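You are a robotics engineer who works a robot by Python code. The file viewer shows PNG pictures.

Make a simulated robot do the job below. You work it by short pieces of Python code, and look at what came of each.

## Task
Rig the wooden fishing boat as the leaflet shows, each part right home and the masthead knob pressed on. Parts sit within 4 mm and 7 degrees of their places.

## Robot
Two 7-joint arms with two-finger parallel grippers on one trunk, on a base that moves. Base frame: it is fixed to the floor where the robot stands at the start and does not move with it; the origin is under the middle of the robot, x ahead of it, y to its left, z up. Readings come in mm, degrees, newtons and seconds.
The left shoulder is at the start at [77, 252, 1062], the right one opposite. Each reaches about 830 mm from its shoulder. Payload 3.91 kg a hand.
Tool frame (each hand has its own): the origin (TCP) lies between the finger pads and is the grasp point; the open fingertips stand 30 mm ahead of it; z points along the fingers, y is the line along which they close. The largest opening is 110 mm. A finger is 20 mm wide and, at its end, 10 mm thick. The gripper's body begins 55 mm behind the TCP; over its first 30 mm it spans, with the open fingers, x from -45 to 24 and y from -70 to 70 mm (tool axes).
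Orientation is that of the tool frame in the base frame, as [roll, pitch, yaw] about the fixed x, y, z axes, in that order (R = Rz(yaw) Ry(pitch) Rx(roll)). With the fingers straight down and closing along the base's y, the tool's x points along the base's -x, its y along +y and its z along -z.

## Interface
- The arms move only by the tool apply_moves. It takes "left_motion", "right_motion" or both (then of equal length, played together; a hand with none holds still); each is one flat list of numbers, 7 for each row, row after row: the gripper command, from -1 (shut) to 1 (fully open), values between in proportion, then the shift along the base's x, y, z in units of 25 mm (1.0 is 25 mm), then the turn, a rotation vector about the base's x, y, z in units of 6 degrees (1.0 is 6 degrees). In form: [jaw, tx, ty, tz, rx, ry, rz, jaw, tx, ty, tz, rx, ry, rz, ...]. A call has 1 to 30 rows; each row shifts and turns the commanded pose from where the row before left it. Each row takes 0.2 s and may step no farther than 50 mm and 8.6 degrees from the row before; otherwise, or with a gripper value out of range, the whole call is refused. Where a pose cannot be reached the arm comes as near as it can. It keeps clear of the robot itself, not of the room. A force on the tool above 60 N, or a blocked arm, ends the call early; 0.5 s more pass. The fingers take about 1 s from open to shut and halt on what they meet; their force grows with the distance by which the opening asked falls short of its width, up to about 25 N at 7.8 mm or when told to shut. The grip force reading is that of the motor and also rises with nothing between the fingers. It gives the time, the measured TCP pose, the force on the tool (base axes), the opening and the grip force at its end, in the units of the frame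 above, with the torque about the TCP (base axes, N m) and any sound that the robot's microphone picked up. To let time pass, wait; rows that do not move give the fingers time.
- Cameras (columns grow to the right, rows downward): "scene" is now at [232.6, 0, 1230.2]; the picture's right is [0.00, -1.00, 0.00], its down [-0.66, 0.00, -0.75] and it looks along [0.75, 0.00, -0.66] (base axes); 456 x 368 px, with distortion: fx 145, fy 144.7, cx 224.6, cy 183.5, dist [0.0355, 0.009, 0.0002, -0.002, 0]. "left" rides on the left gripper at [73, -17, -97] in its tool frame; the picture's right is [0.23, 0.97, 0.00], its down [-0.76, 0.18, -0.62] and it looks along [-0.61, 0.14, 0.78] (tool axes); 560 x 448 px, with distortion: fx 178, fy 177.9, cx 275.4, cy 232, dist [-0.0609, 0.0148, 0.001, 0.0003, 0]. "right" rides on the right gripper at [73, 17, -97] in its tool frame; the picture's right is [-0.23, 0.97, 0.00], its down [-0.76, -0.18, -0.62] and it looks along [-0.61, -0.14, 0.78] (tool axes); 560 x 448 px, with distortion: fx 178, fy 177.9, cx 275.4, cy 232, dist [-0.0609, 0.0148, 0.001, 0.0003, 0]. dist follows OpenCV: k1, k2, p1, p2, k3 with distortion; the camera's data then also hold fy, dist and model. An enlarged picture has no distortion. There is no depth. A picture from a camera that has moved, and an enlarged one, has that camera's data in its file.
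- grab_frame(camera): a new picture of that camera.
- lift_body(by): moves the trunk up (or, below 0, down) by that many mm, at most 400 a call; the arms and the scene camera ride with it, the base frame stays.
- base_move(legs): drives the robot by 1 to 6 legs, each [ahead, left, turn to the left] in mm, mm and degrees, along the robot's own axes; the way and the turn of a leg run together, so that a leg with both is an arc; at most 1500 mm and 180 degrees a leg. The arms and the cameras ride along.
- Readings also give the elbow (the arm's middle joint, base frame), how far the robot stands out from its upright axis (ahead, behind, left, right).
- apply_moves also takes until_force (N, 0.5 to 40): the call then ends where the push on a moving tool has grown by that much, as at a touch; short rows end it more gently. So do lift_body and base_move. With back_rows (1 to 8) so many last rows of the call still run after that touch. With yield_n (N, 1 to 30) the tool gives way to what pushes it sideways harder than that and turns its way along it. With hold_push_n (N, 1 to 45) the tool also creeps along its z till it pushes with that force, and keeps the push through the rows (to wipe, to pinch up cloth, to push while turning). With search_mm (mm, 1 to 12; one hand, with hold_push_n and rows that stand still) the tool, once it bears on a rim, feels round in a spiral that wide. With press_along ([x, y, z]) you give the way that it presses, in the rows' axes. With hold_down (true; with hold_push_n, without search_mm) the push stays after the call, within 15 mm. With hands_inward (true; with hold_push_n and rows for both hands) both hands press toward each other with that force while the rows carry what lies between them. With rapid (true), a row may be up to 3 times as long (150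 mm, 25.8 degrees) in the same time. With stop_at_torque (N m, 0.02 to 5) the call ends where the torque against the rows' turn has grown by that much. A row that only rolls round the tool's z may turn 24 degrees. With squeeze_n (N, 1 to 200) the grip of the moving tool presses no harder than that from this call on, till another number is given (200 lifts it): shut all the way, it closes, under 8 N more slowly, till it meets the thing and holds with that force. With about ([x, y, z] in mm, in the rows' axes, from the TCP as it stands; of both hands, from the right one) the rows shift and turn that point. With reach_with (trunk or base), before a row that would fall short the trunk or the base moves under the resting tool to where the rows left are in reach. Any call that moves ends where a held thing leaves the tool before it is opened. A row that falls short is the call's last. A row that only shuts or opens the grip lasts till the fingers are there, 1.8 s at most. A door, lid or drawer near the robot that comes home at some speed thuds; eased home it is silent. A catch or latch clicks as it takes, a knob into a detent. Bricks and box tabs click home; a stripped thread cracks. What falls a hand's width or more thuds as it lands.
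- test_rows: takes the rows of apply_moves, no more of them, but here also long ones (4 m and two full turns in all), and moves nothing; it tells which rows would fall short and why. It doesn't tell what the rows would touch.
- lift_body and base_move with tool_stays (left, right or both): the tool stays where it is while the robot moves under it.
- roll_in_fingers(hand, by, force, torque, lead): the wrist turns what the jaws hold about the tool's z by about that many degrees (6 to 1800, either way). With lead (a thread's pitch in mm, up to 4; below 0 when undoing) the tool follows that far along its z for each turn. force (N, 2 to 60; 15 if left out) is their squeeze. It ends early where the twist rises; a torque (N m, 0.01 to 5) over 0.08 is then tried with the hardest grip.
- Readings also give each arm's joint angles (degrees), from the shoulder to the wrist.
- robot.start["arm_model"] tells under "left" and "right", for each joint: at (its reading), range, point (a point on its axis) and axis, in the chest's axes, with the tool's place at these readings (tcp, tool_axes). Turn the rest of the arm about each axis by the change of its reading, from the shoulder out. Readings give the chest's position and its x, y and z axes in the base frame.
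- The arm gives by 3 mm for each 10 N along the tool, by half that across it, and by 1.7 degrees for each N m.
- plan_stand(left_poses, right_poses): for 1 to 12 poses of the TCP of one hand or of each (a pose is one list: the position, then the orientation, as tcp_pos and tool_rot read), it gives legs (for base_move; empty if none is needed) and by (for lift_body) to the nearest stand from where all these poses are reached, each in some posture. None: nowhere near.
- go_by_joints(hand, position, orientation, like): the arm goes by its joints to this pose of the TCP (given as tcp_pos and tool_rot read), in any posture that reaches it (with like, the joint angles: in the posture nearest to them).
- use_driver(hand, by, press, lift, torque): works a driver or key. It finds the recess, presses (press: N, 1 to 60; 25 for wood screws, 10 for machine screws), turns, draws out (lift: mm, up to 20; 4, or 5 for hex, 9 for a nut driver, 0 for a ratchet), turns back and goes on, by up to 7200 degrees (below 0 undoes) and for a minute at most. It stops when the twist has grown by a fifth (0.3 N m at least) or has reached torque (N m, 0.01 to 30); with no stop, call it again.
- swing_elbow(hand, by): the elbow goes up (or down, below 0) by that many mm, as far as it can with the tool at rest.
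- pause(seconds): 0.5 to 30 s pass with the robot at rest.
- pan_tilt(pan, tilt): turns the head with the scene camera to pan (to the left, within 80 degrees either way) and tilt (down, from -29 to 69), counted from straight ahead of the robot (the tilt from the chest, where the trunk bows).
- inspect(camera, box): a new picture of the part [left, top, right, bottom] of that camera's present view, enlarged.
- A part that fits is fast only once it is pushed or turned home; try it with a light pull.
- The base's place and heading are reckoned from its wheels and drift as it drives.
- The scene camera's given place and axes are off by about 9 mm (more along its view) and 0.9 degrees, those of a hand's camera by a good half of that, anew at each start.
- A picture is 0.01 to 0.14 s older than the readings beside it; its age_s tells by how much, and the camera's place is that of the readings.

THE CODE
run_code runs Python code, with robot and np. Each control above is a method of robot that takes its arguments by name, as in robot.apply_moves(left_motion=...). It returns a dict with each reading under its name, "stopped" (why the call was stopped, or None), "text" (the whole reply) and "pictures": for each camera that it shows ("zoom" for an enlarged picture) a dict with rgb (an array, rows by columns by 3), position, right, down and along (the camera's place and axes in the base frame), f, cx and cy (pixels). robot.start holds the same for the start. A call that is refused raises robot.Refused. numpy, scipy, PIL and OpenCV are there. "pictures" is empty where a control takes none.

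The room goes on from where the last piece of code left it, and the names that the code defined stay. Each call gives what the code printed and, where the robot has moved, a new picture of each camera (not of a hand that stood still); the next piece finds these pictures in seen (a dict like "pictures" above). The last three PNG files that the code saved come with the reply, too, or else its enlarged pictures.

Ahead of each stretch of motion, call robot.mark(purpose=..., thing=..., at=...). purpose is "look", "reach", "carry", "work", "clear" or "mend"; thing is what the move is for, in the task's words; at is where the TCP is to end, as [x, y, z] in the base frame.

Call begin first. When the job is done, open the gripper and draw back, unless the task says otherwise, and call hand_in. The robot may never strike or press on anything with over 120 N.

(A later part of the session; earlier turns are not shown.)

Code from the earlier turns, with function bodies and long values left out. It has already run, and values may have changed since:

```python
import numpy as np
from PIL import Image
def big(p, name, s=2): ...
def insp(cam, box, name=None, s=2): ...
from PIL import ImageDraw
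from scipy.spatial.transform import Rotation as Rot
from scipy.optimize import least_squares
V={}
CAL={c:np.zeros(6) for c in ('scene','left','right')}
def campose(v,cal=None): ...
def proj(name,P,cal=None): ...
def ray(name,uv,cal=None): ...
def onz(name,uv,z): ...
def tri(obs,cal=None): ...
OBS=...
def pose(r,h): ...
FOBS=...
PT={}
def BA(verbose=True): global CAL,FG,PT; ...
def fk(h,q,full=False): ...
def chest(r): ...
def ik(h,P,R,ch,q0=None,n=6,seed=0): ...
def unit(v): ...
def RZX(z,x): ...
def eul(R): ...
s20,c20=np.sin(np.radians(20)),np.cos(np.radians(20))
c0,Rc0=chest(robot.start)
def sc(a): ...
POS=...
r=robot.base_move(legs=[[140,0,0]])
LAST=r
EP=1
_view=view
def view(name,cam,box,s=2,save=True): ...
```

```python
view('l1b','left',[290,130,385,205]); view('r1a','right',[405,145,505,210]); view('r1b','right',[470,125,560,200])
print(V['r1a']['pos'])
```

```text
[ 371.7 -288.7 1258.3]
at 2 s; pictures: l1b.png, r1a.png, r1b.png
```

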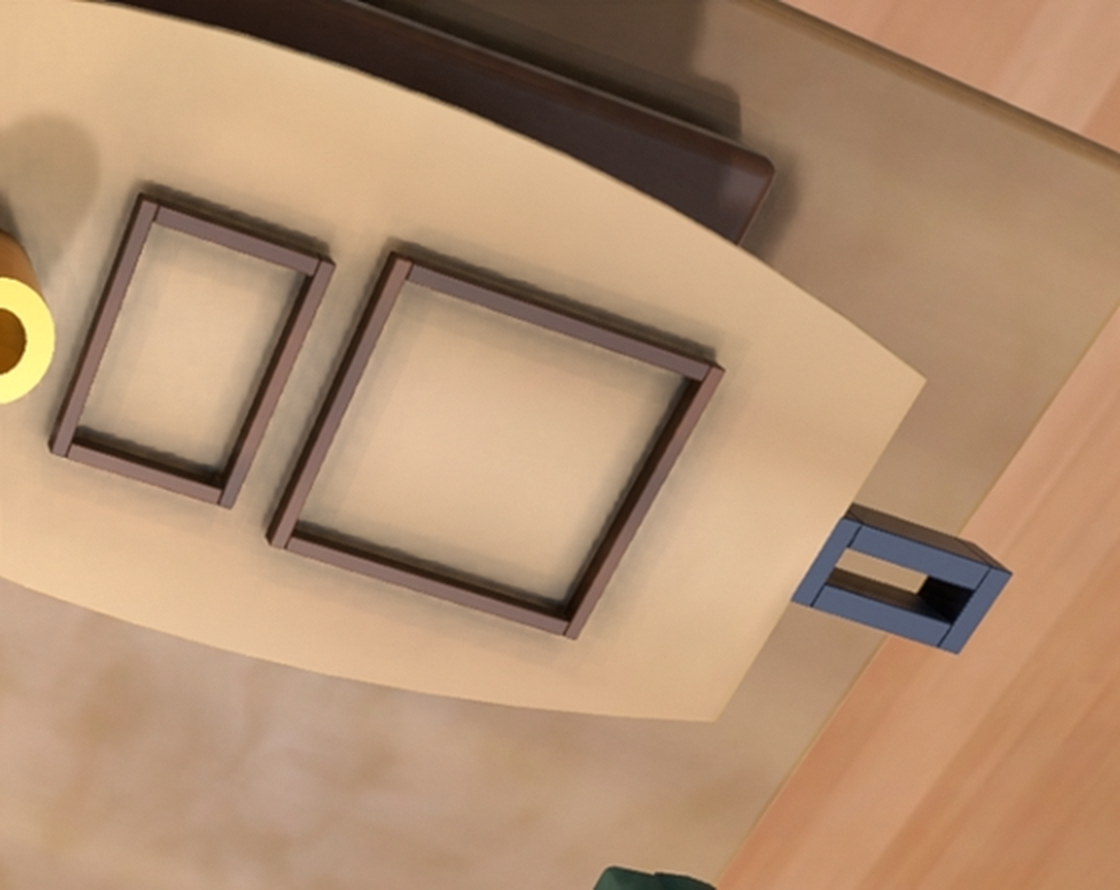

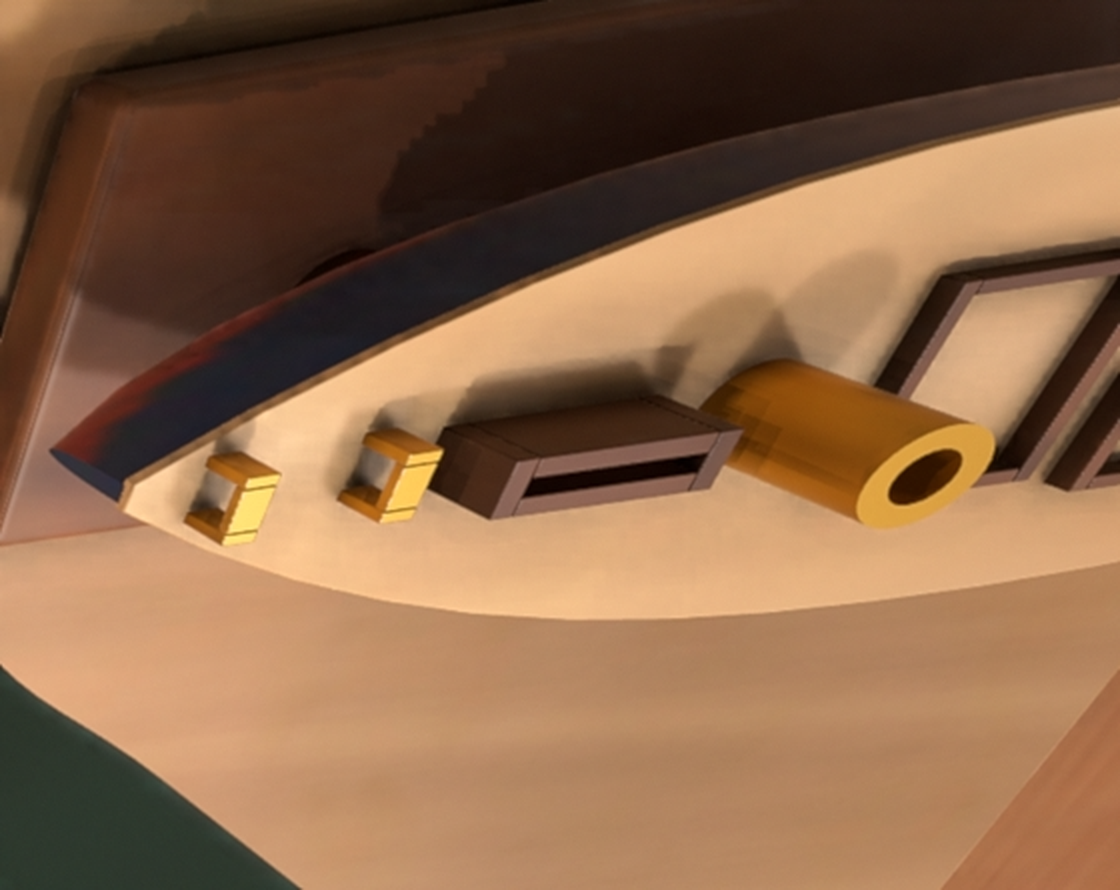

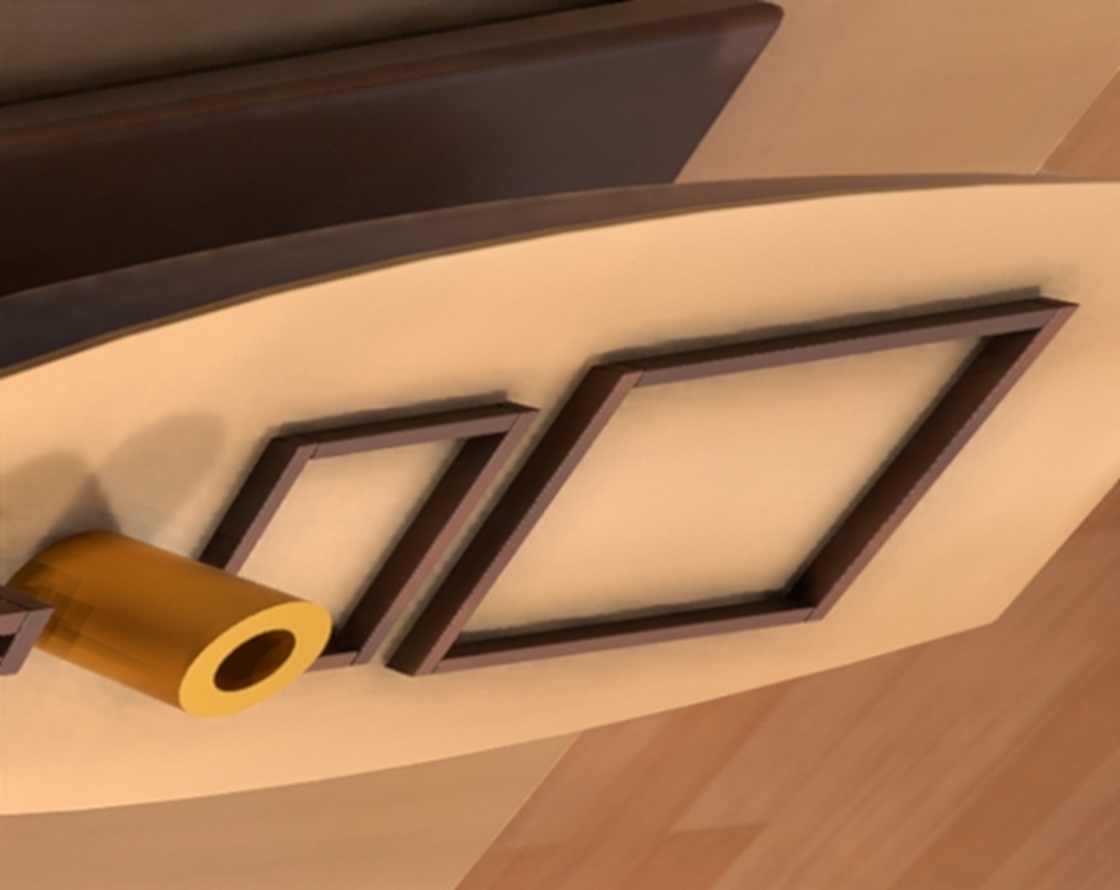

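```python
view('s1c','scene',[284,212,394,275]); view('l1c','left',[40,50,190,140]); view('r1c','right',[245,148,350,215])
```

```text
at 2 s; pictures: s1c.png, l1c.png, r1c.png
```

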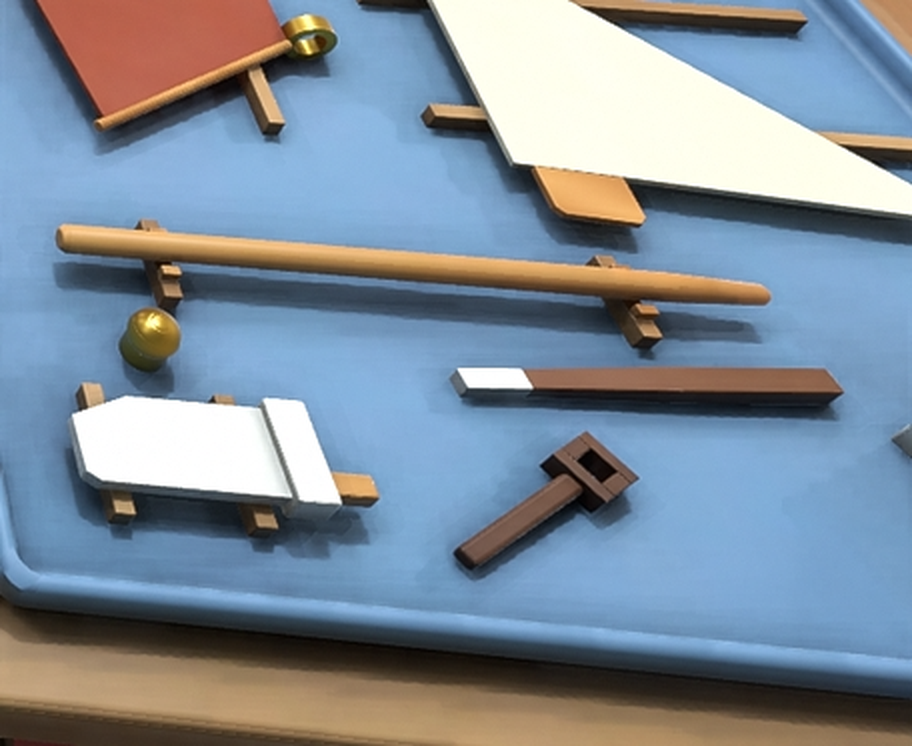

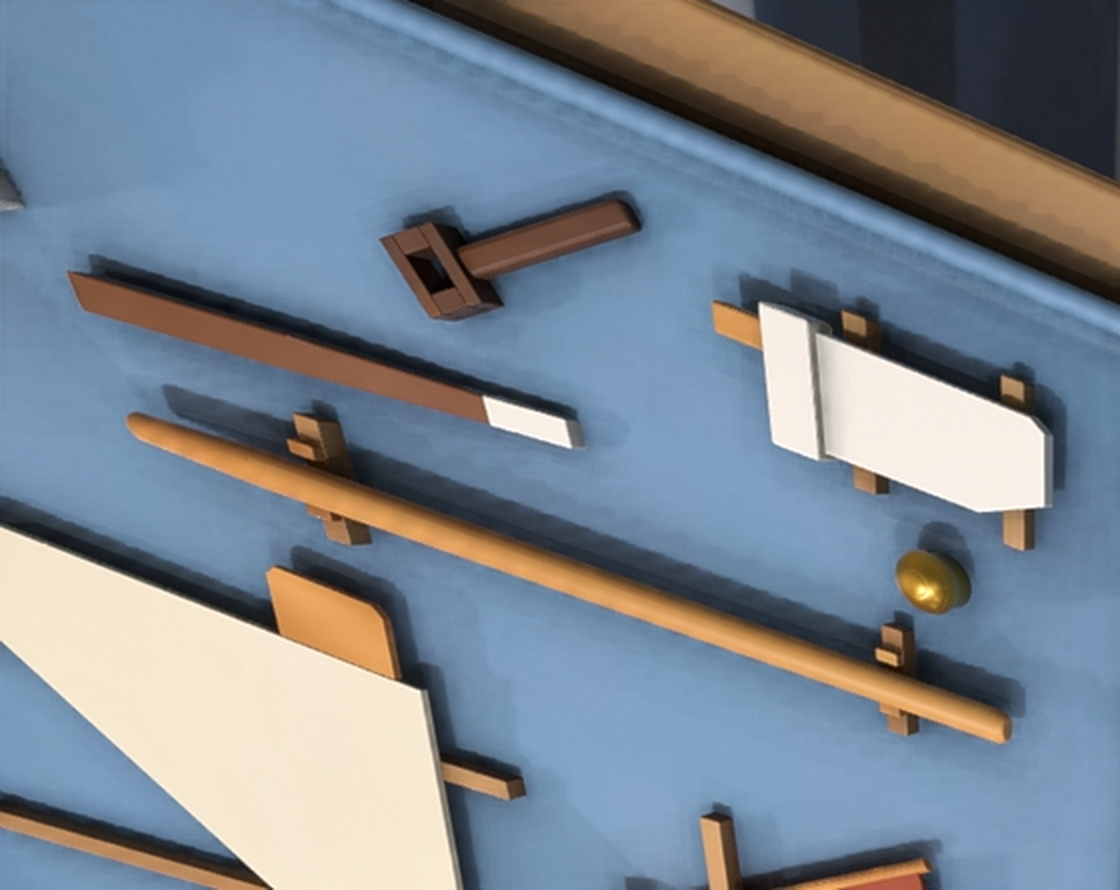

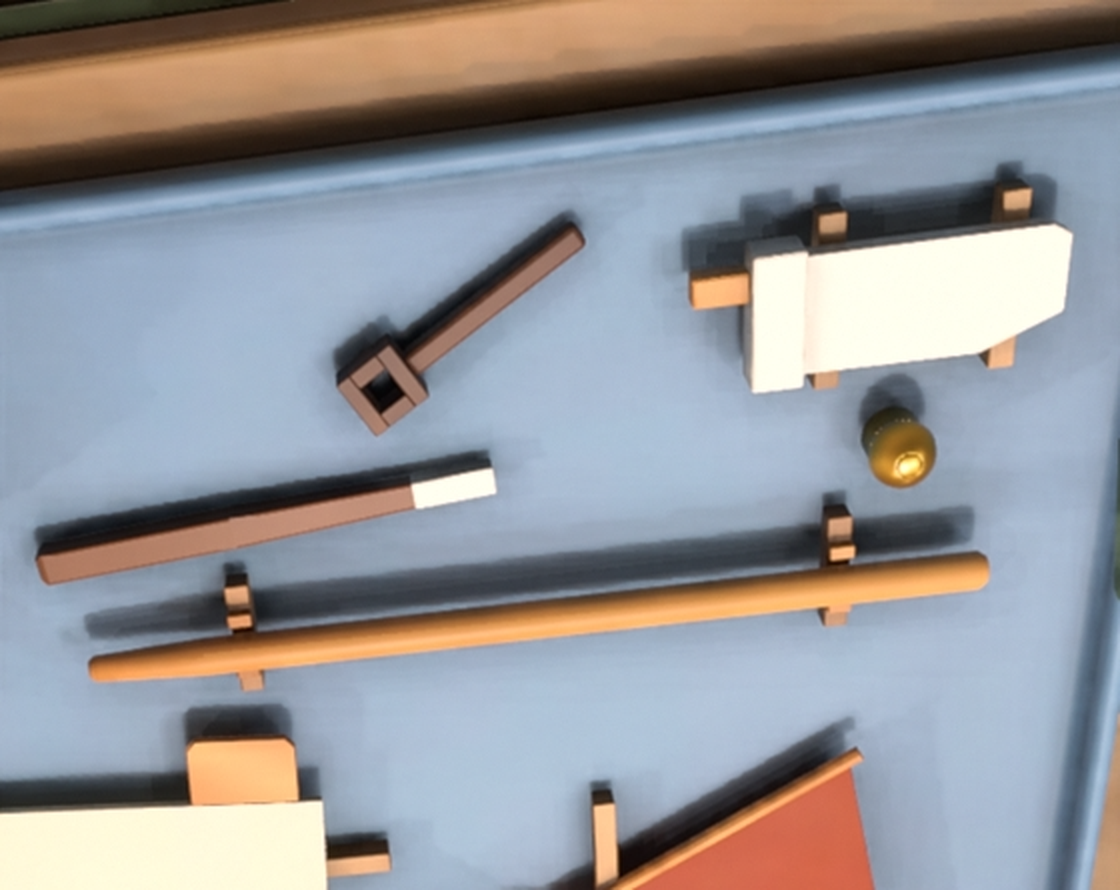

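```python
view('s1d','scene',[272,172,408,236]); view('l1d','left',[0,85,180,205]); view('r1d','right',[218,195,340,268])
```

```text
at 2 s; pictures: s1d.png, l1d.png, r1d.png
```

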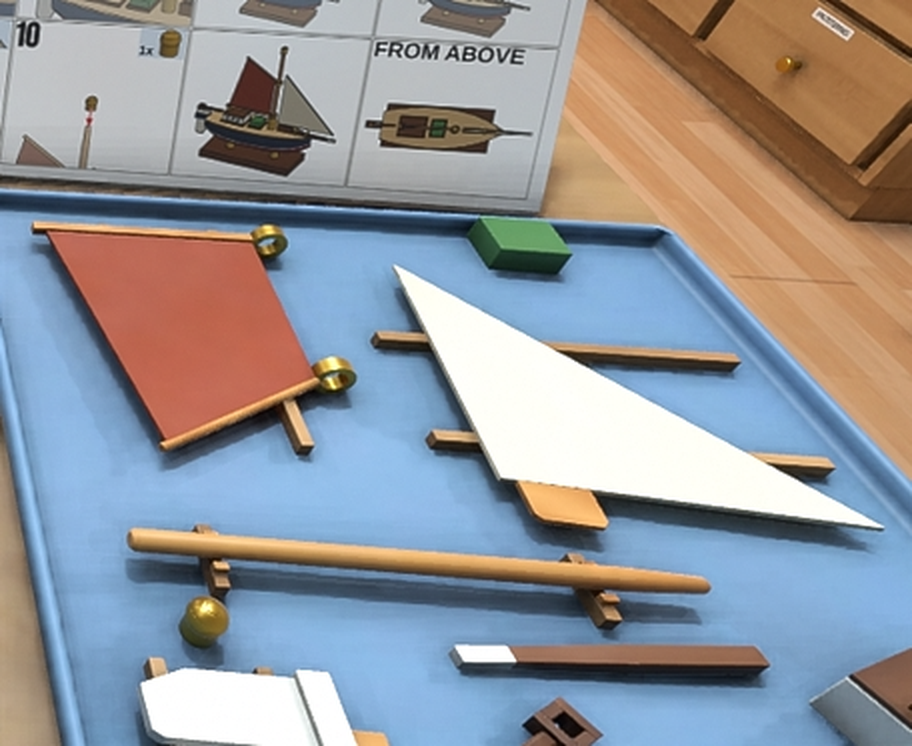

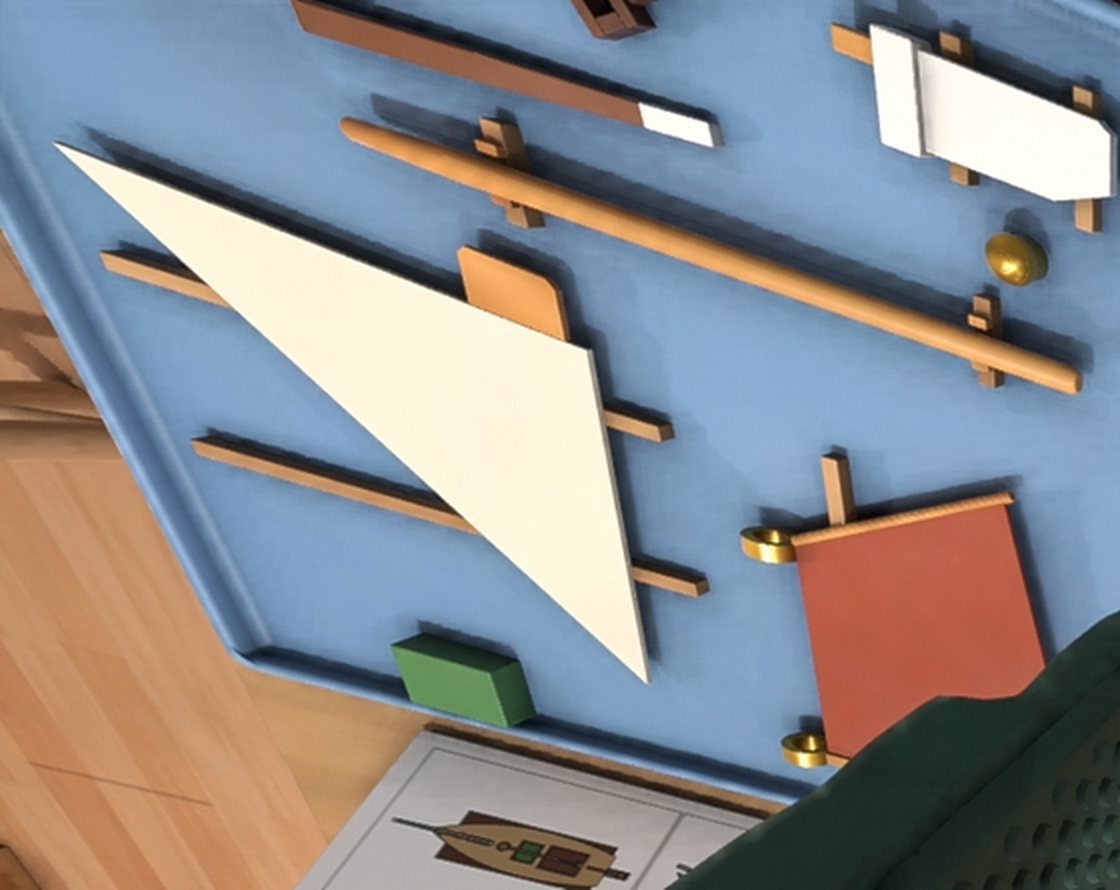

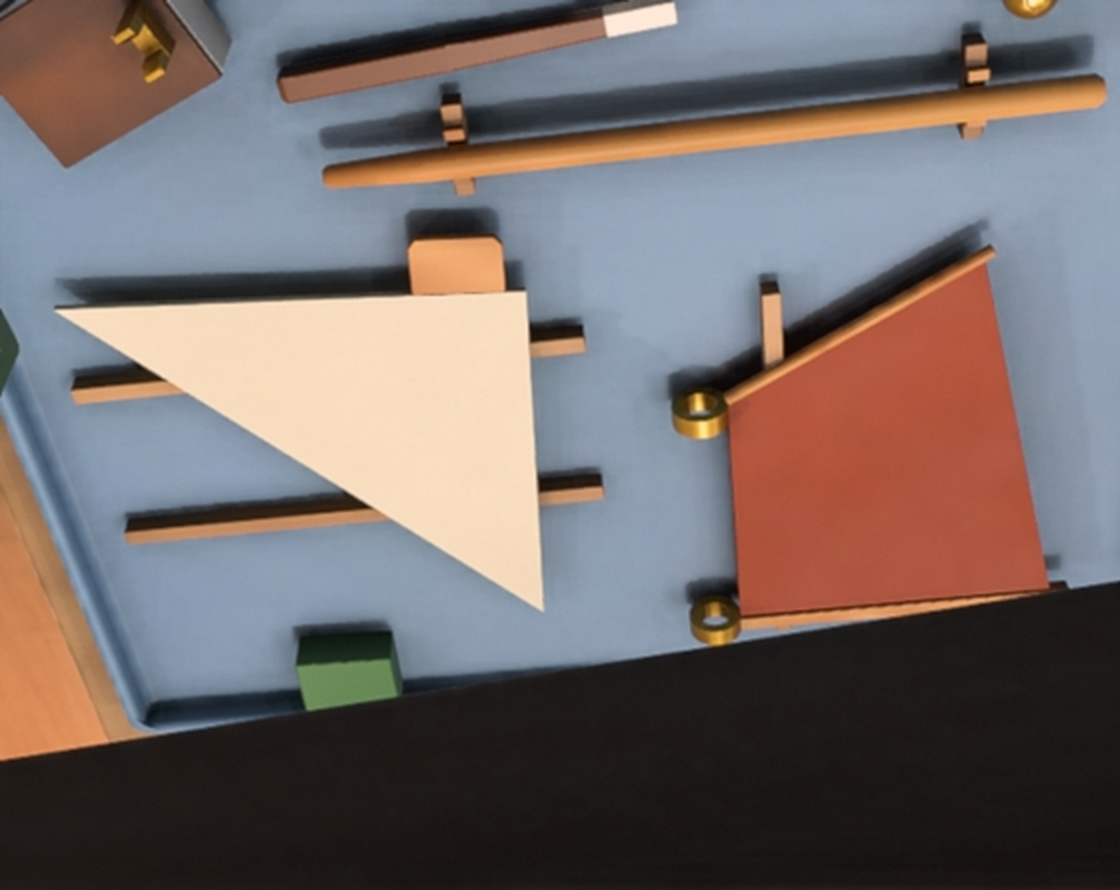

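```python
for v in V.values():
    if 'st' not in v: v['st']=(v['cam'],tuple(np.round(v['pos'],1)))
def add(k,**o): OBS.setdefault(k,{}).update(o)
add('mast_hole',s1b=(253,276),l1a=(781,568),r1a=(926,477),r1b=(255,660))
add('cab_NS',s1a=(326,441),l1b=(725,370),r1b=(1079,305))
add('cab_FS',s1a=(425,246),l1b=(576,639),r1b=(820,619))
add('cab_FB',s1a=(696,258),l1b=(271,544),r1b=(413,675))
add('cab_NB',s1a=(630,456),l1b=(396,258),r1b=(627,373))
add('hatchF_NS',s1a=(676,441),l1b=(335,264),r1b=(541,410))
add('hatchF_NB',s1a=(846,449),s1b=(149,450),l1a=(930,426),l1b=(143,200),r1a=(966,282),r1b=(299,447))
add('hatchF_FS',s1a=(731,274),s1b=(31,270),l1a=(1019,735),l1b=(231,509))
add('hatchF_FB',s1a=(885,280),s1b=(190,277),l1a=(838,679),l1b=(51,453))
add('stern_N',s1a=(139,483),l1b=(927,379)); add('stern_F',s1a=(289,225),l1b=(717,721),r1b=(997,622))
add('rud_NS',s1a=(36,367),l1b=(1012,574)); add('rud_FS',s1a=(77,306),l1b=(958,654))
add('rs_NS',s1a=(69,349),l1b=(975,590)); add('rs_FS',s1a=(86,323),l1b=(953,624)); add('rs_FB',s1a=(208,328),l1b=(825,584)); add('rs_NB',s1a=(194,354),l1b=(846,549))
add('slot_FS',s1b=(354,307),l1a=(656,542),r1a=(709,490)); add('slot_FB',s1b=(539,315),l1a=(430,469),r1a=(493,520))
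add('slot_NS',s1b=(347,353),l1a=(677,467),r1a=(743,430)); add('slot_NB',s1b=(536,362),l1a=(448,394),r1a=(519,461))
add('js_FS',s1b=(372,323),l1a=(640,513),r1a=(700,470)); add('js_FB',s1b=(518,330),l1a=(459,455),r1a=(523,498)); add('js_NB',s1b=(517,346),l1a=(465,429),r1a=(532,478)); add('js_NS',s1b=(370,339),l1a=(647,487),r1a=(709,453))
add('h1_FB',s1b=(745,339),l1a=(171,385),r1a=(225,546)); add('h1_FS',s1b=(716,338),l1a=(206,394),r1a=(253,542)); add('h1_NB',s1b=(747,397),l1a=(185,291),r1a=(249,478)); add('h1_NS',s1b=(717,396),l1a=(222,300),r1a=(281,474))
add('h2_FB',s1b=(607,332),l1a=(345,440),r1a=(383,523)); add('h2_FS',s1b=(579,331),l1a=(380,450),r1a=(411,519)); add('h2_NB',s1b=(607,390),l1a=(364,348),r1a=(412,454)); add('h2_NS',s1b=(577,389),l1a=(400,358),r1a=(444,448))
add('bow_F',s1b=(797,392),l1a=(112,316)); add('bow_N',s1b=(801,414),l1a=(117,279))
add('bs_tipF',s1c=(456,368),l1c=(573,448),r1c=(496,493)); add('bs_endF',s1c=(827,369),l1c=(83,309),r1c=(46,585))
add('bs_endN',s1c=(844,393),l1c=(67,271),r1c=(37,559)); add('bs_tipN',s1c=(465,381),l1c=(567,421),r1c=(493,477))
add('til_A',s1c=(587,432),l1c=(432,317),r1c=(376,436)); add('til_B',s1c=(639,478),l1c=(380,238),r1c=(337,388))
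add('til_C',s1c=(607,501),l1c=(432,222),r1c=(389,347));add('til_D',s1c=(553,455),l1c=(482,302),r1c=(428,395))
add('til_hole',s1c=(596,466),l1c=(430,271),r1c=(382,392))
add('rud_collF',s1c=(302,400),l1c=(772,444),r1c=(753,393)); add('rud_collN',s1c=(341,504),l1c=(759,302),r1c=(752,257))
add('rud_collF2',s1c=(263,399),l1c=(817,459),r1c=(803,387)); add('rud_collN2',s1c=(299,502),l1c=(810,320),r1c=(808,252))
add('rud_ch1',s1c=(127,396),l1c=(979,512),r1c=(982,353)); add('rud_ch2',s1c=(72,412),l1c=(1046,506),r1c=(1064,311))
add('peg_F',s1c=(371,475),l1c=(715,333),r1c=(692,310));add('peg_N',s1c=(379,496),l1c=(712,300),r1c=(692,281))
add('jib_tip',s1d=(885,527),l1d=(53,142),r1d=(54,309)); add('jib_tack',s1d=(501,477),l1d=(587,350),r1d=(526,292),s1c=(513,162),l1c=(420,690),r1c=(322,801))
add('jib_head',s1d=(394,264),l1d=(647,684),r1d=(543,612))
add('jt_rootA',s1c=(537,167),l1c=(393,678),r1c=(298,801)); add('jt_rootB',s1c=(625,177),l1c=(280,635),r1c=(192,804))
add('ringB',s1d=(269,241),l1d=(804,750),r1d=(715,621)); add('ringG',s1d=(335,374),l1d=(767,545),r1d=(699,414))
add('ms_peak',s1d=(164,438),l1d=(1005,504),r1d=(988,263)); add('ms_clew',s1d=(48,233),r1d=(1049,589)); add('ms_tack',s1d=(251,241),r1d=(741,615),l1d=(826,754)); add('ms_throat',s1d=(314,377),r1d=(730,406),l1d=(797,547))
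add('hat_NL',s1d=(503,246),l1d=(494,673),r1d=(398,664)); add('hat_NR',s1d=(572,252),l1d=(391,646),r1d=(299,669)); add('hat_FL',s1d=(482,217),l1d=(509,727)); add('hat_FR',s1d=(549,221),l1d=(411,701))
add('hat_NLb',s1d=(490,266),l1d=(519,660),r1d=(391,632)); add('hat_NRb',s1d=(556,273),l1d=(423,633),r1d=(298,635))
add('mast_foot',s1c=(60,239),l1c=(1007,728),r1c=(988,570)); add('mast_top',s1c=(768,295),l1c=(130,424),r1c=(90,669))
add('til_end',s1c=(464,559),l1c=(631,215),r1c=(577,234))
add('knob_ball',s1c=(154,332),l1c=(928,582),r1c=(902,454))
PLANES=[['cab_NS','cab_FS','cab_FB','cab_NB','hatchF_NS','hatchF_NB','hatchF_FS','hatchF_FB'],['cabR_1','cabR_2','cabR_3','cabR_4'],['jib_tip','jib_tack','jib_head'],
 ['slot_FS','slot_FB','slot_NS','slot_NB','js_FS','js_FB','js_NB','js_NS'],['h1_FB','h1_FS','h1_NB','h1_NS','h2_FB','h2_FS','h2_NB','h2_NS'],['stern_N','stern_F','bow_F','bow_N'],['rud_NS','rud_FS','rs_NS','rs_FS','rs_FB','rs_NB'],
 ['til_A','til_B','til_C','til_D','til_hole'],['rud_collF','rud_collN','rud_collF2','rud_collN2'],['hat_NL','hat_NR','hat_FL','hat_FR']]
ST={}; E0=np.zeros(3)
def campose(v,cal=None):
    cal=cal or dict(CAL,ST=ST,E0=E0)
    c=cal[v['cam']]; s=cal['ST'].get(v['st'],np.zeros(6))
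    R=Rot.from_rotvec(np.radians(s[3:])).as_matrix()@v['R']; o=v['pos']+s[:3]+R@c[:3]; R=R@Rot.from_rotvec(np.radians(c[3:])).as_matrix()
    if v['ep']==0:
        e=cal['E0']; Z=Rot.from_euler('z',e[2],degrees=True).as_matrix(); o=Z@o+[e[0],e[1],0]; R=Z@R
    return o,R
from scipy.sparse import lil_matrix
def BA(show=None):
    global CAL,PT,FG,ST,E0
    names=[k for k in OBS if len(OBS[k])>1]; idx={k:i for i,k in enumerate(names)}; P0=np.array([tri(OBS[k])[0] for k in names]); cams=['scene','left','right']
    vs=sorted({n for k in names for n in OBS[k]}|{f[0] for f in FOBS}); sts=sorted({V[n]['st'] for n in vs}); ns=len(sts); o0=25+6*ns
    byv={n:([idx[k] for k in names if n in OBS[k]],np.array([OBS[k][n] for k in names if n in OBS[k]],float)) for n in vs}
    def res(x,split=False):
        cal={c:x[6*i:6*i+6] for i,c in enumerate(cams)}; fg=x[18:22]; cal['E0']=x[22:25]; S=x[25:o0].reshape(-1,6); cal['ST']=dict(zip(sts,S)); P=x[o0:].reshape(-1,3); r=[];lab=[]
        for c in cams:
            s=(np.array([9,9,13,.8,.8,.8]) if c=='scene' else np.array([4.5,4.5,7,.45,.45,.45])); r+=list(cal[c]/s); lab+=[('prior',c)]*6
        r+=list((fg-[10,0,30,0])/[.7,.7,.5,.3]); lab+=[('fg','')]*4
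        r+=list(cal['E0']/[3,3,.3]); lab+=[('E0','')]*3
        for s_,k in zip(S,sts): r+=list(s_/[.6,.6,.6,.06,.06,.06]); lab+=[('st',k)]*6
        for (n,p,R,sx,sy,w,uv) in FOBS:
            v=V[n]; q=R@np.array([fg[0]*sx+fg[3],(w/2+fg[1])*sy,fg[2]])
            if v['cam']!='scene' and np.linalg.norm(v['pos']-p)<130:   # own hand: only the mount counts
                Q=v['pos']-R@np.array([73,-17 if v['cam']=='left' else 17,-97])+q; sg=.5
                uvp=proj(n,Q,dict(cal,ST={},E0=np.zeros(3)))
            else:
                Q=p+q; sg=1.5; uvp=proj(n,Q,dict(cal,E0=np.zeros(3)))
            d=np.linalg.norm(Q-v['pos']); r+=list((uvp-uv)/(v['f']/d*sg)); lab+=[('fing',n)]*2
        for n in vs:
            ii,uv=byv[n]
            if not ii: continue
            d=np.linalg.norm(P[ii]-V[n]['pos'],axis=1); sg=np.hypot(1.2,V[n]['f']/d*0.15)
            r+=list(((proj(n,P[ii],cal)-uv)/sg[:,None]).ravel())
            if split: lab+=[(names[i],n) for i in ii for _ in (0,1)]
        for pl_ in PLANES:
            z=np.array([P[idx[k]][2] for k in pl_]); r+=list((z-z.mean())/0.2); lab+=[('plane',k) for k in pl_]
        return (np.array(r),lab) if split else np.array(r)
    x0=np.r_[np.concatenate([CAL[c] for c in cams]),[10,0,30,0],E0,np.concatenate([ST.get(k,np.zeros(6)) for k in sts]),P0.ravel()]
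    s=least_squares(res,x0,loss='soft_l1',f_scale=1.5,x_scale='jac',max_nfev=25)
    CAL={c:s.x[6*i:6*i+6] for i,c in enumerate(cams)}; FG=s.x[18:22]; E0=s.x[22:25]; ST=dict(zip(sts,s.x[25:o0].reshape(-1,6))); PT=dict(zip(names,s.x[o0:].reshape(-1,3)))
    sd=np.sqrt(np.diag(np.linalg.inv(s.jac.T@s.jac))); r,lab=res(s.x,True)
    for i,c in enumerate(cams): print(c,CAL[c],sd[6*i:6*i+6])
    print('FG',FG,'E0',E0,'rms',np.sqrt((r**2).mean())); print({k[0]+str(int(k[1][0])):v for k,v in ST.items()})
    print([(l,round(float(v),1)) for l,v in zip(lab,r) if abs(v)>2.5])
    for i,k in enumerate(names):
        if show is None or k in show: print(k,PT[k],sd[o0+3*i:o0+3+3*i])
import time; t=time.time(); BA(); print(time.time()-t)
```

```text
scene [-16.32   0.91   3.38  -0.15   0.27   0.72] [0.76 0.89 1.18 0.15 0.12 0.1 ]
left [ 1.89  4.96 11.87  0.4   0.48  0.65] [0.38 0.58 1.1  0.15 0.12 0.11]
right [-2.99  6.03  3.56 -0.16 -0.24  0.12] [0.38 0.62 1.2  0.15 0.11 0.1 ]
FG [ 9.68  0.68 30.    0.04] E0 [-0.27  1.14 -0.03] rms 0.6579529296291495
{'left359': array([-0.32,  0.63,  0.07,  0.03,  0.01, -0.02]), 'left498': array([-0.43,  0.08, -0.23,  0.  ,  0.01,  0.01]), 'right231': array([ 0.48, -0.37,  0.3 , -0.02, -0.02,  0.01]), 'right371': array([ 0.29,  0.11,  0.13,  0.02, -0.  , -0.03]), 'scene232': array([-0.11,  0.3 ,  0.18, -0.01,  0.01, -0.01]), 'scene372': array([ 0.11, -0.25, -0.19,  0.01, -0.01,  0.  ])}
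[(('bs_tipN', 'l1c'), 5.0), (('til_hole', 'lT'), 2.8), (('hat_NL', 'r1d'), -2.5), (('hat_NL', 's1d'), -3.0), (('jib_tack', 'sT'), 2.6)]
mast_hole [587.83  65.92 952.76] [1.08 0.72 1.26]
cab_NS [571.46 194.27 923.65] [1.22 1.03 1.32]
cab_FS [621.87 190.77 923.57] [1.28 1.04 1.33]
cab_FB [617.36 128.45 923.63] [1.21 0.88 1.32]
cab_NB [566.94 131.57 923.89] [1.15 0.88 1.32]
stern_N [565.63 231.97 918.78] [1.27 1.17 1.37]
stern_F [632.83 227.56 918.89] [1.36 1.17 1.37]
rud_NS [593.57 266.64 919.4 ] [1.35 1.27 1.4 ]
rud_FS [609.62 265.7  919.36] [1.37 1.27 1.4 ]
jib_tip [ 620.36 -504.8   832.97] [1.4  1.25 1.8 ]
jib_tack [ 648.12 -358.29  833.12] [1.32 0.91 1.77]
cabR_1 [ 568.03 -474.97  845.91] [1.42 1.21 1.76]
cabR_2 [ 526.6  -487.67  845.83] [1.35 1.2  1.76]
cabR_3 [ 509.79 -434.17  845.69] [1.28 1.05 1.75]
cabR_4 [ 551.67 -421.83  845.77] [1.34 1.04 1.75]
bs_tipF [ 573.66 -296.71  828.26] [1.21 0.79 1.64]
bs_endF [ 570.57 -411.58  830.47] [1.28 1.01 1.75]
til_hole [ 541.28 -318.48  831.22] [1.19 0.79 1.61]
rud_collF [ 558.52 -234.78  839.33] [1.15 0.69 1.52]
tab_NL [535.98 327.38 817.64] [1.55 1.76 1.83]
stand_NS [549.11 226.87 839.28] [1.39 1.26 1.61]
hatchF_NS [570.39 122.4  923.66] [1.14 0.85 1.31]
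hatchF_NB [568.12  87.77 923.58] [1.11 0.77 1.3 ]
hatchF_FS [612.82 119.48 923.64] [1.2  0.85 1.32]
hatchF_FB [610.5   84.97 923.66] [1.17 0.78 1.32]
slot_FS [592.46  47.35 936.39] [1.09 0.71 1.28]
slot_FB [589.6   10.16 936.64] [1.06 0.65 1.28]
rs_NS [597.84 261.63 919.42] [1.35 1.26 1.41]
rs_FS [604.69 261.27 919.43] [1.36 1.26 1.41]
rs_FB [602.98 233.55 919.42] [1.33 1.17 1.41]
rs_NB [596.15 233.78 919.42] [1.31 1.17 1.4 ]
slot_NS [581.01  48.03 936.47] [1.08 0.71 1.28]
slot_NB [578.39  10.84 936.47] [1.05 0.64 1.28]
js_FS [588.31  43.9  936.52] [1.09 0.7  1.28]
js_FB [586.41  14.22 936.5 ] [1.06 0.66 1.28]
js_NB [582.55  14.42 936.45] [1.06 0.65 1.28]
js_NS [584.6   43.99 936.46] [1.08 0.7  1.28]
h1_FB [588.04 -31.84 929.99] [1.05 0.62 1.29]
h1_FS [588.37 -26.44 929.85] [1.05 0.62 1.29]
h1_NB [574.49 -31.03 929.79] [1.03 0.61 1.29]
h1_NS [574.71 -25.39 929.79] [1.04 0.62 1.29]
h2_FB [589.88  -3.93 930.07] [1.06 0.65 1.3 ]
h2_FS [590.34   1.52 929.87] [1.07 0.65 1.29]
h2_NB [576.22  -3.14 929.94] [1.05 0.64 1.29]
h2_NS [576.46   2.54 929.85] [1.05 0.64 1.29]
bow_F [582.79 -43.37 918.84] [1.06 0.65 1.37]
bow_N [577.44 -43.16 918.85] [1.05 0.65 1.37]
bs_endN [ 562.98 -411.26  830.65] [1.27 1.04 1.78]
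bs_tipN [ 568.86 -296.5   828.72] [1.24 0.83 1.69]
til_A [ 551.43 -322.02  831.18] [1.2  0.82 1.61]
til_B [ 537.51 -328.62  831.27] [1.2  0.82 1.61]
til_C [ 531.1  -314.57  831.21] [1.18 0.79 1.61]
til_D [ 544.85 -307.77  831.09] [1.19 0.79 1.61]
rud_collN [ 527.99 -231.68  839.08] [1.13 0.71 1.52]
rud_collF2 [ 559.32 -223.53  839.25] [1.15 0.7  1.52]
rud_collN2 [ 529.03 -219.76  839.11] [1.13 0.68 1.52]
rud_ch1 [ 561.81 -182.71  837.28] [1.15 0.68 1.56]
rud_ch2 [ 556.56 -164.28  836.85] [1.15 0.67 1.56]
peg_F [ 537.27 -246.01  836.35] [1.15 0.71 1.58]
peg_N [ 530.74 -245.13  836.47] [1.14 0.72 1.59]
jib_head [ 785.49 -384.74  833.09] [1.69 1.19 1.8 ]
jt_rootA [ 645.74 -364.58  833.96] [1.33 0.99 1.78]
jt_rootB [ 640.81 -393.09  833.52] [1.35 1.05 1.81]
ringB [ 802.7  -323.87  835.58] [1.69 1.12 2.02]
ringG [ 707.69 -313.66  834.42] [1.44 0.98 1.86]
ms_peak [ 670.38 -217.06  834.08] [1.33 0.81 1.75]
ms_clew [ 813.43 -204.14  835.57] [1.91 0.99 2.12]
ms_tack [ 802.47 -314.18  835.54] [1.76 1.1  2.09]
ms_throat [ 706.76 -303.06  833.7 ] [1.42 0.96 1.83]
hat_NL [ 790.87 -441.45  840.27] [1.74 1.33 2.02]
hat_NR [ 786.27 -477.91  840.19] [1.68 1.39 2.02]
hat_FL [ 816.28 -446.06  840.19] [1.82 1.54 2.03]
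hat_FR [ 811.94 -481.88  840.2 ] [1.8  1.57 2.03]
hat_NLb [ 791.73 -445.05  823.64] [1.75 1.38 2.13]
hat_NRb [ 787.39 -480.84  822.13] [1.76 1.47 2.17]
mast_foot [ 617.43 -181.95  836.67] [1.22 0.71 1.61]
mast_top [ 593.43 -406.76  836.12] [1.31 1.06 1.79]
til_end [ 518.12 -268.09  824.93] [1.16 0.74 1.62]
knob_ball [ 583.33 -200.87  834.93] [1.18 0.7  1.6 ]
24.14232563972473
at 2 s; pictures: none, as the robot has not moved
```

```python
from scipy.spatial.transform import Slerp
from scipy.ndimage import gaussian_filter1d
X_,Y_,Z_=np.eye(3)
def rz(a): return Rot.from_euler('z',a,degrees=True).as_matrix()
def rv(axis,a): return Rot.from_rotvec(unit(axis)*np.radians(a)).as_matrix()
CMD={}
for h in ('left','right'):
    p,R=pose(LAST,h); p0,R0=pose(robot.start,h); CMD[h]=[(p+p0+[139.5,0,0])/2,RZX([0,0,-1],[-1,0,0]),110.]
def dense(h,wps,v,w,blend):
    P=[CMD[h][0]];Rs=[CMD[h][1]];W=[CMD[h][2]]
    for wp in wps:
        P.append(np.array(wp[0],float) if wp[0] is not None else P[-1]); Rs.append(wp[1] if len(wp)>1 and wp[1] is not None else Rs[-1]); W.append(float(wp[2]) if len(wp)>2 and wp[2] is not None else W[-1])
    t=[0]
    for i in range(1,len(P)):
        ang=np.degrees(Rot.from_matrix(Rs[i]@Rs[i-1].T).magnitude()); t.append(t[-1]+max(np.linalg.norm(P[i]-P[i-1])/v,ang/w,1e-3))
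    t=np.array(t); tt=np.linspace(0,t[-1],400); P=np.array(P)
    PP=np.c_[[np.interp(tt,t,P[:,k]) for k in range(3)]].T
    if blend>0 and len(P)>2:
        sg=blend/(tt[1]); E=np.r_[2*PP[0]-PP[:0:-1],PP,2*PP[-1]-PP[-2::-1]]; PP=gaussian_filter1d(E,sg,axis=0,mode='nearest')[399:799]; PP[0]=P[0];PP[-1]=P[-1]
    return t,tt,PP,Slerp(t,Rot.from_matrix(np.array(Rs))),np.array(W)
def plan(left=None,right=None,v=38,w=7.5,blend=0.7,n=None):
    D={h:dense(h,wp,v,w,blend) for h,wp in (('left',left),('right',right)) if wp}
    T=max(d[0][-1] for d in D.values()); N=n or (int(np.ceil(T+2)) if T>1.5 else int(np.ceil(T+.5)))
    if N>=5:
        ww=np.ones(N); ww[[0,-1]]=.35; ww[[1,-2]]=.75
    elif N>=3: ww=np.ones(N); ww[[0,-1]]=.6
    else: ww=np.ones(N)
    u=np.r_[0,np.cumsum(ww)]/ww.sum(); out={}
    for h,(t,tt,PP,sl,W) in D.items():
        ts=np.clip(u*t[-1],0,t[-1]); P=np.c_[[np.interp(ts,tt,PP[:,k]) for k in range(3)]].T; Rs=sl(ts); Wd=np.interp(ts,t,W)
        rows=np.c_[np.clip(Wd[1:]/55-1,-1,1),np.diff(P,axis=0)/25,np.degrees((Rs[1:]*Rs[:-1].inv()).as_rotvec())/6]
        out[h]=(rows,P,Rs.as_matrix(),Wd)
    return out
def test(pl):
    r=robot.test_rows(**{h+'_motion':d[0].ravel().tolist() for h,d in pl.items()}); print({h:len(d[0]) for h,d in pl.items()},r['text']); return r
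def brief(r,hs=('left','right')):
    print('t',r['time'],'stopped:',r['stopped'],'chest',r['chest position'])
    for h in hs:
        p,R=pose(r,h); print(h,p,'err',p-CMD[h][0],np.degrees(Rot.from_matrix(R@CMD[h][1].T).as_rotvec()),'F',r[h+'_ft_force'],'T',r[h+'_ft_torque'],'w',r[h+'_gripper_width'],'g',r[h+'_grasp_force'],'q',r[h+'_joint angles'])
    std=('time','left_','right_','trunk travel','robot x','stands out','chest ','head pan')
    for l in r['text'].split('\n'):
        if l and not l.startswith(std): print('  >>',l)
def run(pl,hold=0,**kw):
    global LAST
    N=len(next(iter(pl.values()))[0]); 
    rows={h:np.r_[d[0],np.tile(np.r_[d[0][-1,0],np.zeros(6)],(hold,1))] for h,d in pl.items()}; N+=hold
    for a in range(0,N,30):
        r=robot.apply_moves(**{h+'_motion':x[a:a+30].ravel().tolist() for h,x in rows.items()},**kw); LAST=r
        if r['stopped']: break
    for h,d in pl.items():
        if r['stopped'] or 'hold_push_n' in kw or 'yield_n' in kw:
            p,R=pose(r,h); CMD[h]=[p,R,d[3][-1]]
        else: CMD[h]=[d[1][-1].copy(),d[2][-1].copy(),d[3][-1]]
    brief(r,list(pl)); return r
heel=(PT['bs_endF']+PT['bs_endN'])/2; tip=np.array([571.1,-296.6,828.4]); bd=unit((tip-heel)*[1,1,0]); print(heel,bd)
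FLOOR=822.3
G_bs=heel+72*bd; G_bs[2]=FLOOR+1.5+30; R_bs=RZX([0,0,-1],-bd)
R_Lpark=RZX([0,-1,-1],[-1,0,0])
pl=plan(left=[([560,170,1130],R_Lpark,40)],right=[(G_bs+[-10,0,110],R_bs,30),(G_bs+[0,0,35],R_bs,20)]); test(pl)
```

```text
[ 566.78 -411.42  830.56] [ 0.04  1.   -0.  ]
{'left': 16, 'right': 16} every row is in reach
at 2 s; pictures: scene
```

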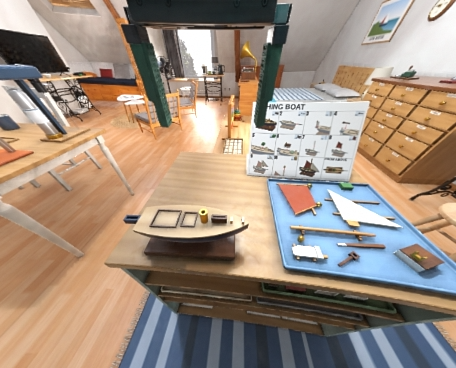

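```python
robot.mark(purpose='reach',thing='bowsprit',at=G_bs.round(1).tolist())
r=run(pl)
```

```text
t 5.8 stopped: None chest [199.5, -0.2, 1071.8]
left [ 561.6  170.  1131.3] err [1.6 0.  1.3] [-0.2 -0.1  0.1] F [-0.5, -0.3, 0.2] T [0.0, 0.02, -0.02] w 40.0 g 0.1 q [125.5, 56.6, -55.5, 113.2, -52.4, 81.6, -113.1]
right [ 573.5 -341.   888.1] err [ 4.01 -1.53 -0.7 ] [-0.1   0.1   0.16] F [0.7, -0.8, -0.2] T [0.04, 0.0, 0.0] w 20.1 g 0.1 q [-11.3, 117.8, 37.2, 121.6, 102.3, -71.8, -40.1]
  >> left joints allow a turn about the tool's z of: [70.0, -300.0]
  >> right joints allow a turn about the tool's z of: [230.0, -130.0]
at 6 s; pictures: scene, right, left
```

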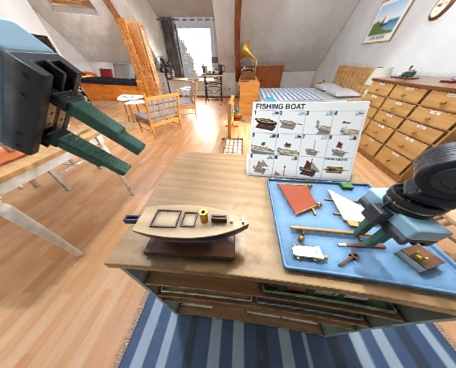

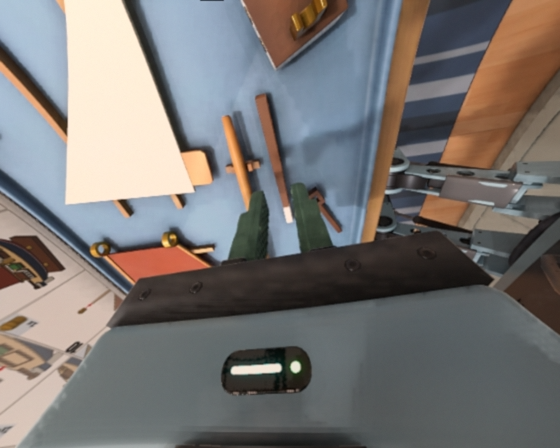

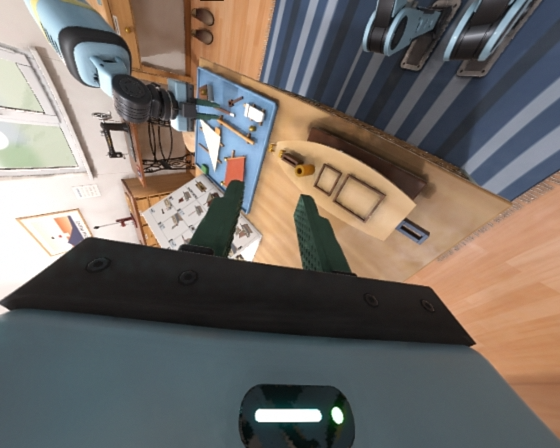

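```python
def tcp_from_cam(h,pic):
    R=pose(LAST,h)[1]; return np.array(pic['position'])-R@np.array([73,-17 if h=='left' else 17,-97])
def tcp_from_fk(h,r):
    c,Rc=chest(r); p,R=fk(h,r[h+'_joint angles']); return c+Rc@p
for h in ('left','right'): print(h,CMD[h][0],pose(LAST,h)[0],tcp_from_cam(h,seen[h]),tcp_from_fk(h,LAST))
def over(name,pts,out=None,lines=()):
    im=Image.fromarray(V[name]['img']).copy(); d=ImageDraw.Draw(im)
    for P in pts:
        P=PT[P] if isinstance(P,str) else P; u,v=proj(name,np.array(P,float)); d.line([u-5,v,u+5,v],fill=(255,0,0)); d.line([u,v-5,u,v+5],fill=(255,0,0))
    for L in lines:
        d.line([tuple(x) for x in proj(name,np.array(L,float))],fill=(0,255,0))
    im.save((out or name)+'.png')
view('r2a','right',[180,80,360,250],save=False); over('r2a',list(PT))
view('l2a','left',[255,125,345,200],save=False); over('l2a',list(PT))
view('s2a','scene',[245,95,315,150])
```

```text
left [ 560.  170. 1130.] [ 561.6  170.  1131.3] [ 562.04  169.78 1130.12] [ 560.55  170.37 1130.19]
right [ 569.49 -339.47  888.8 ] [ 573.5 -341.   888.1] [ 570.86 -341.7   888.24] [ 570.8  -340.12  887.96]
at 6 s; pictures: r2a.png, l2a.png, s2a.png
```

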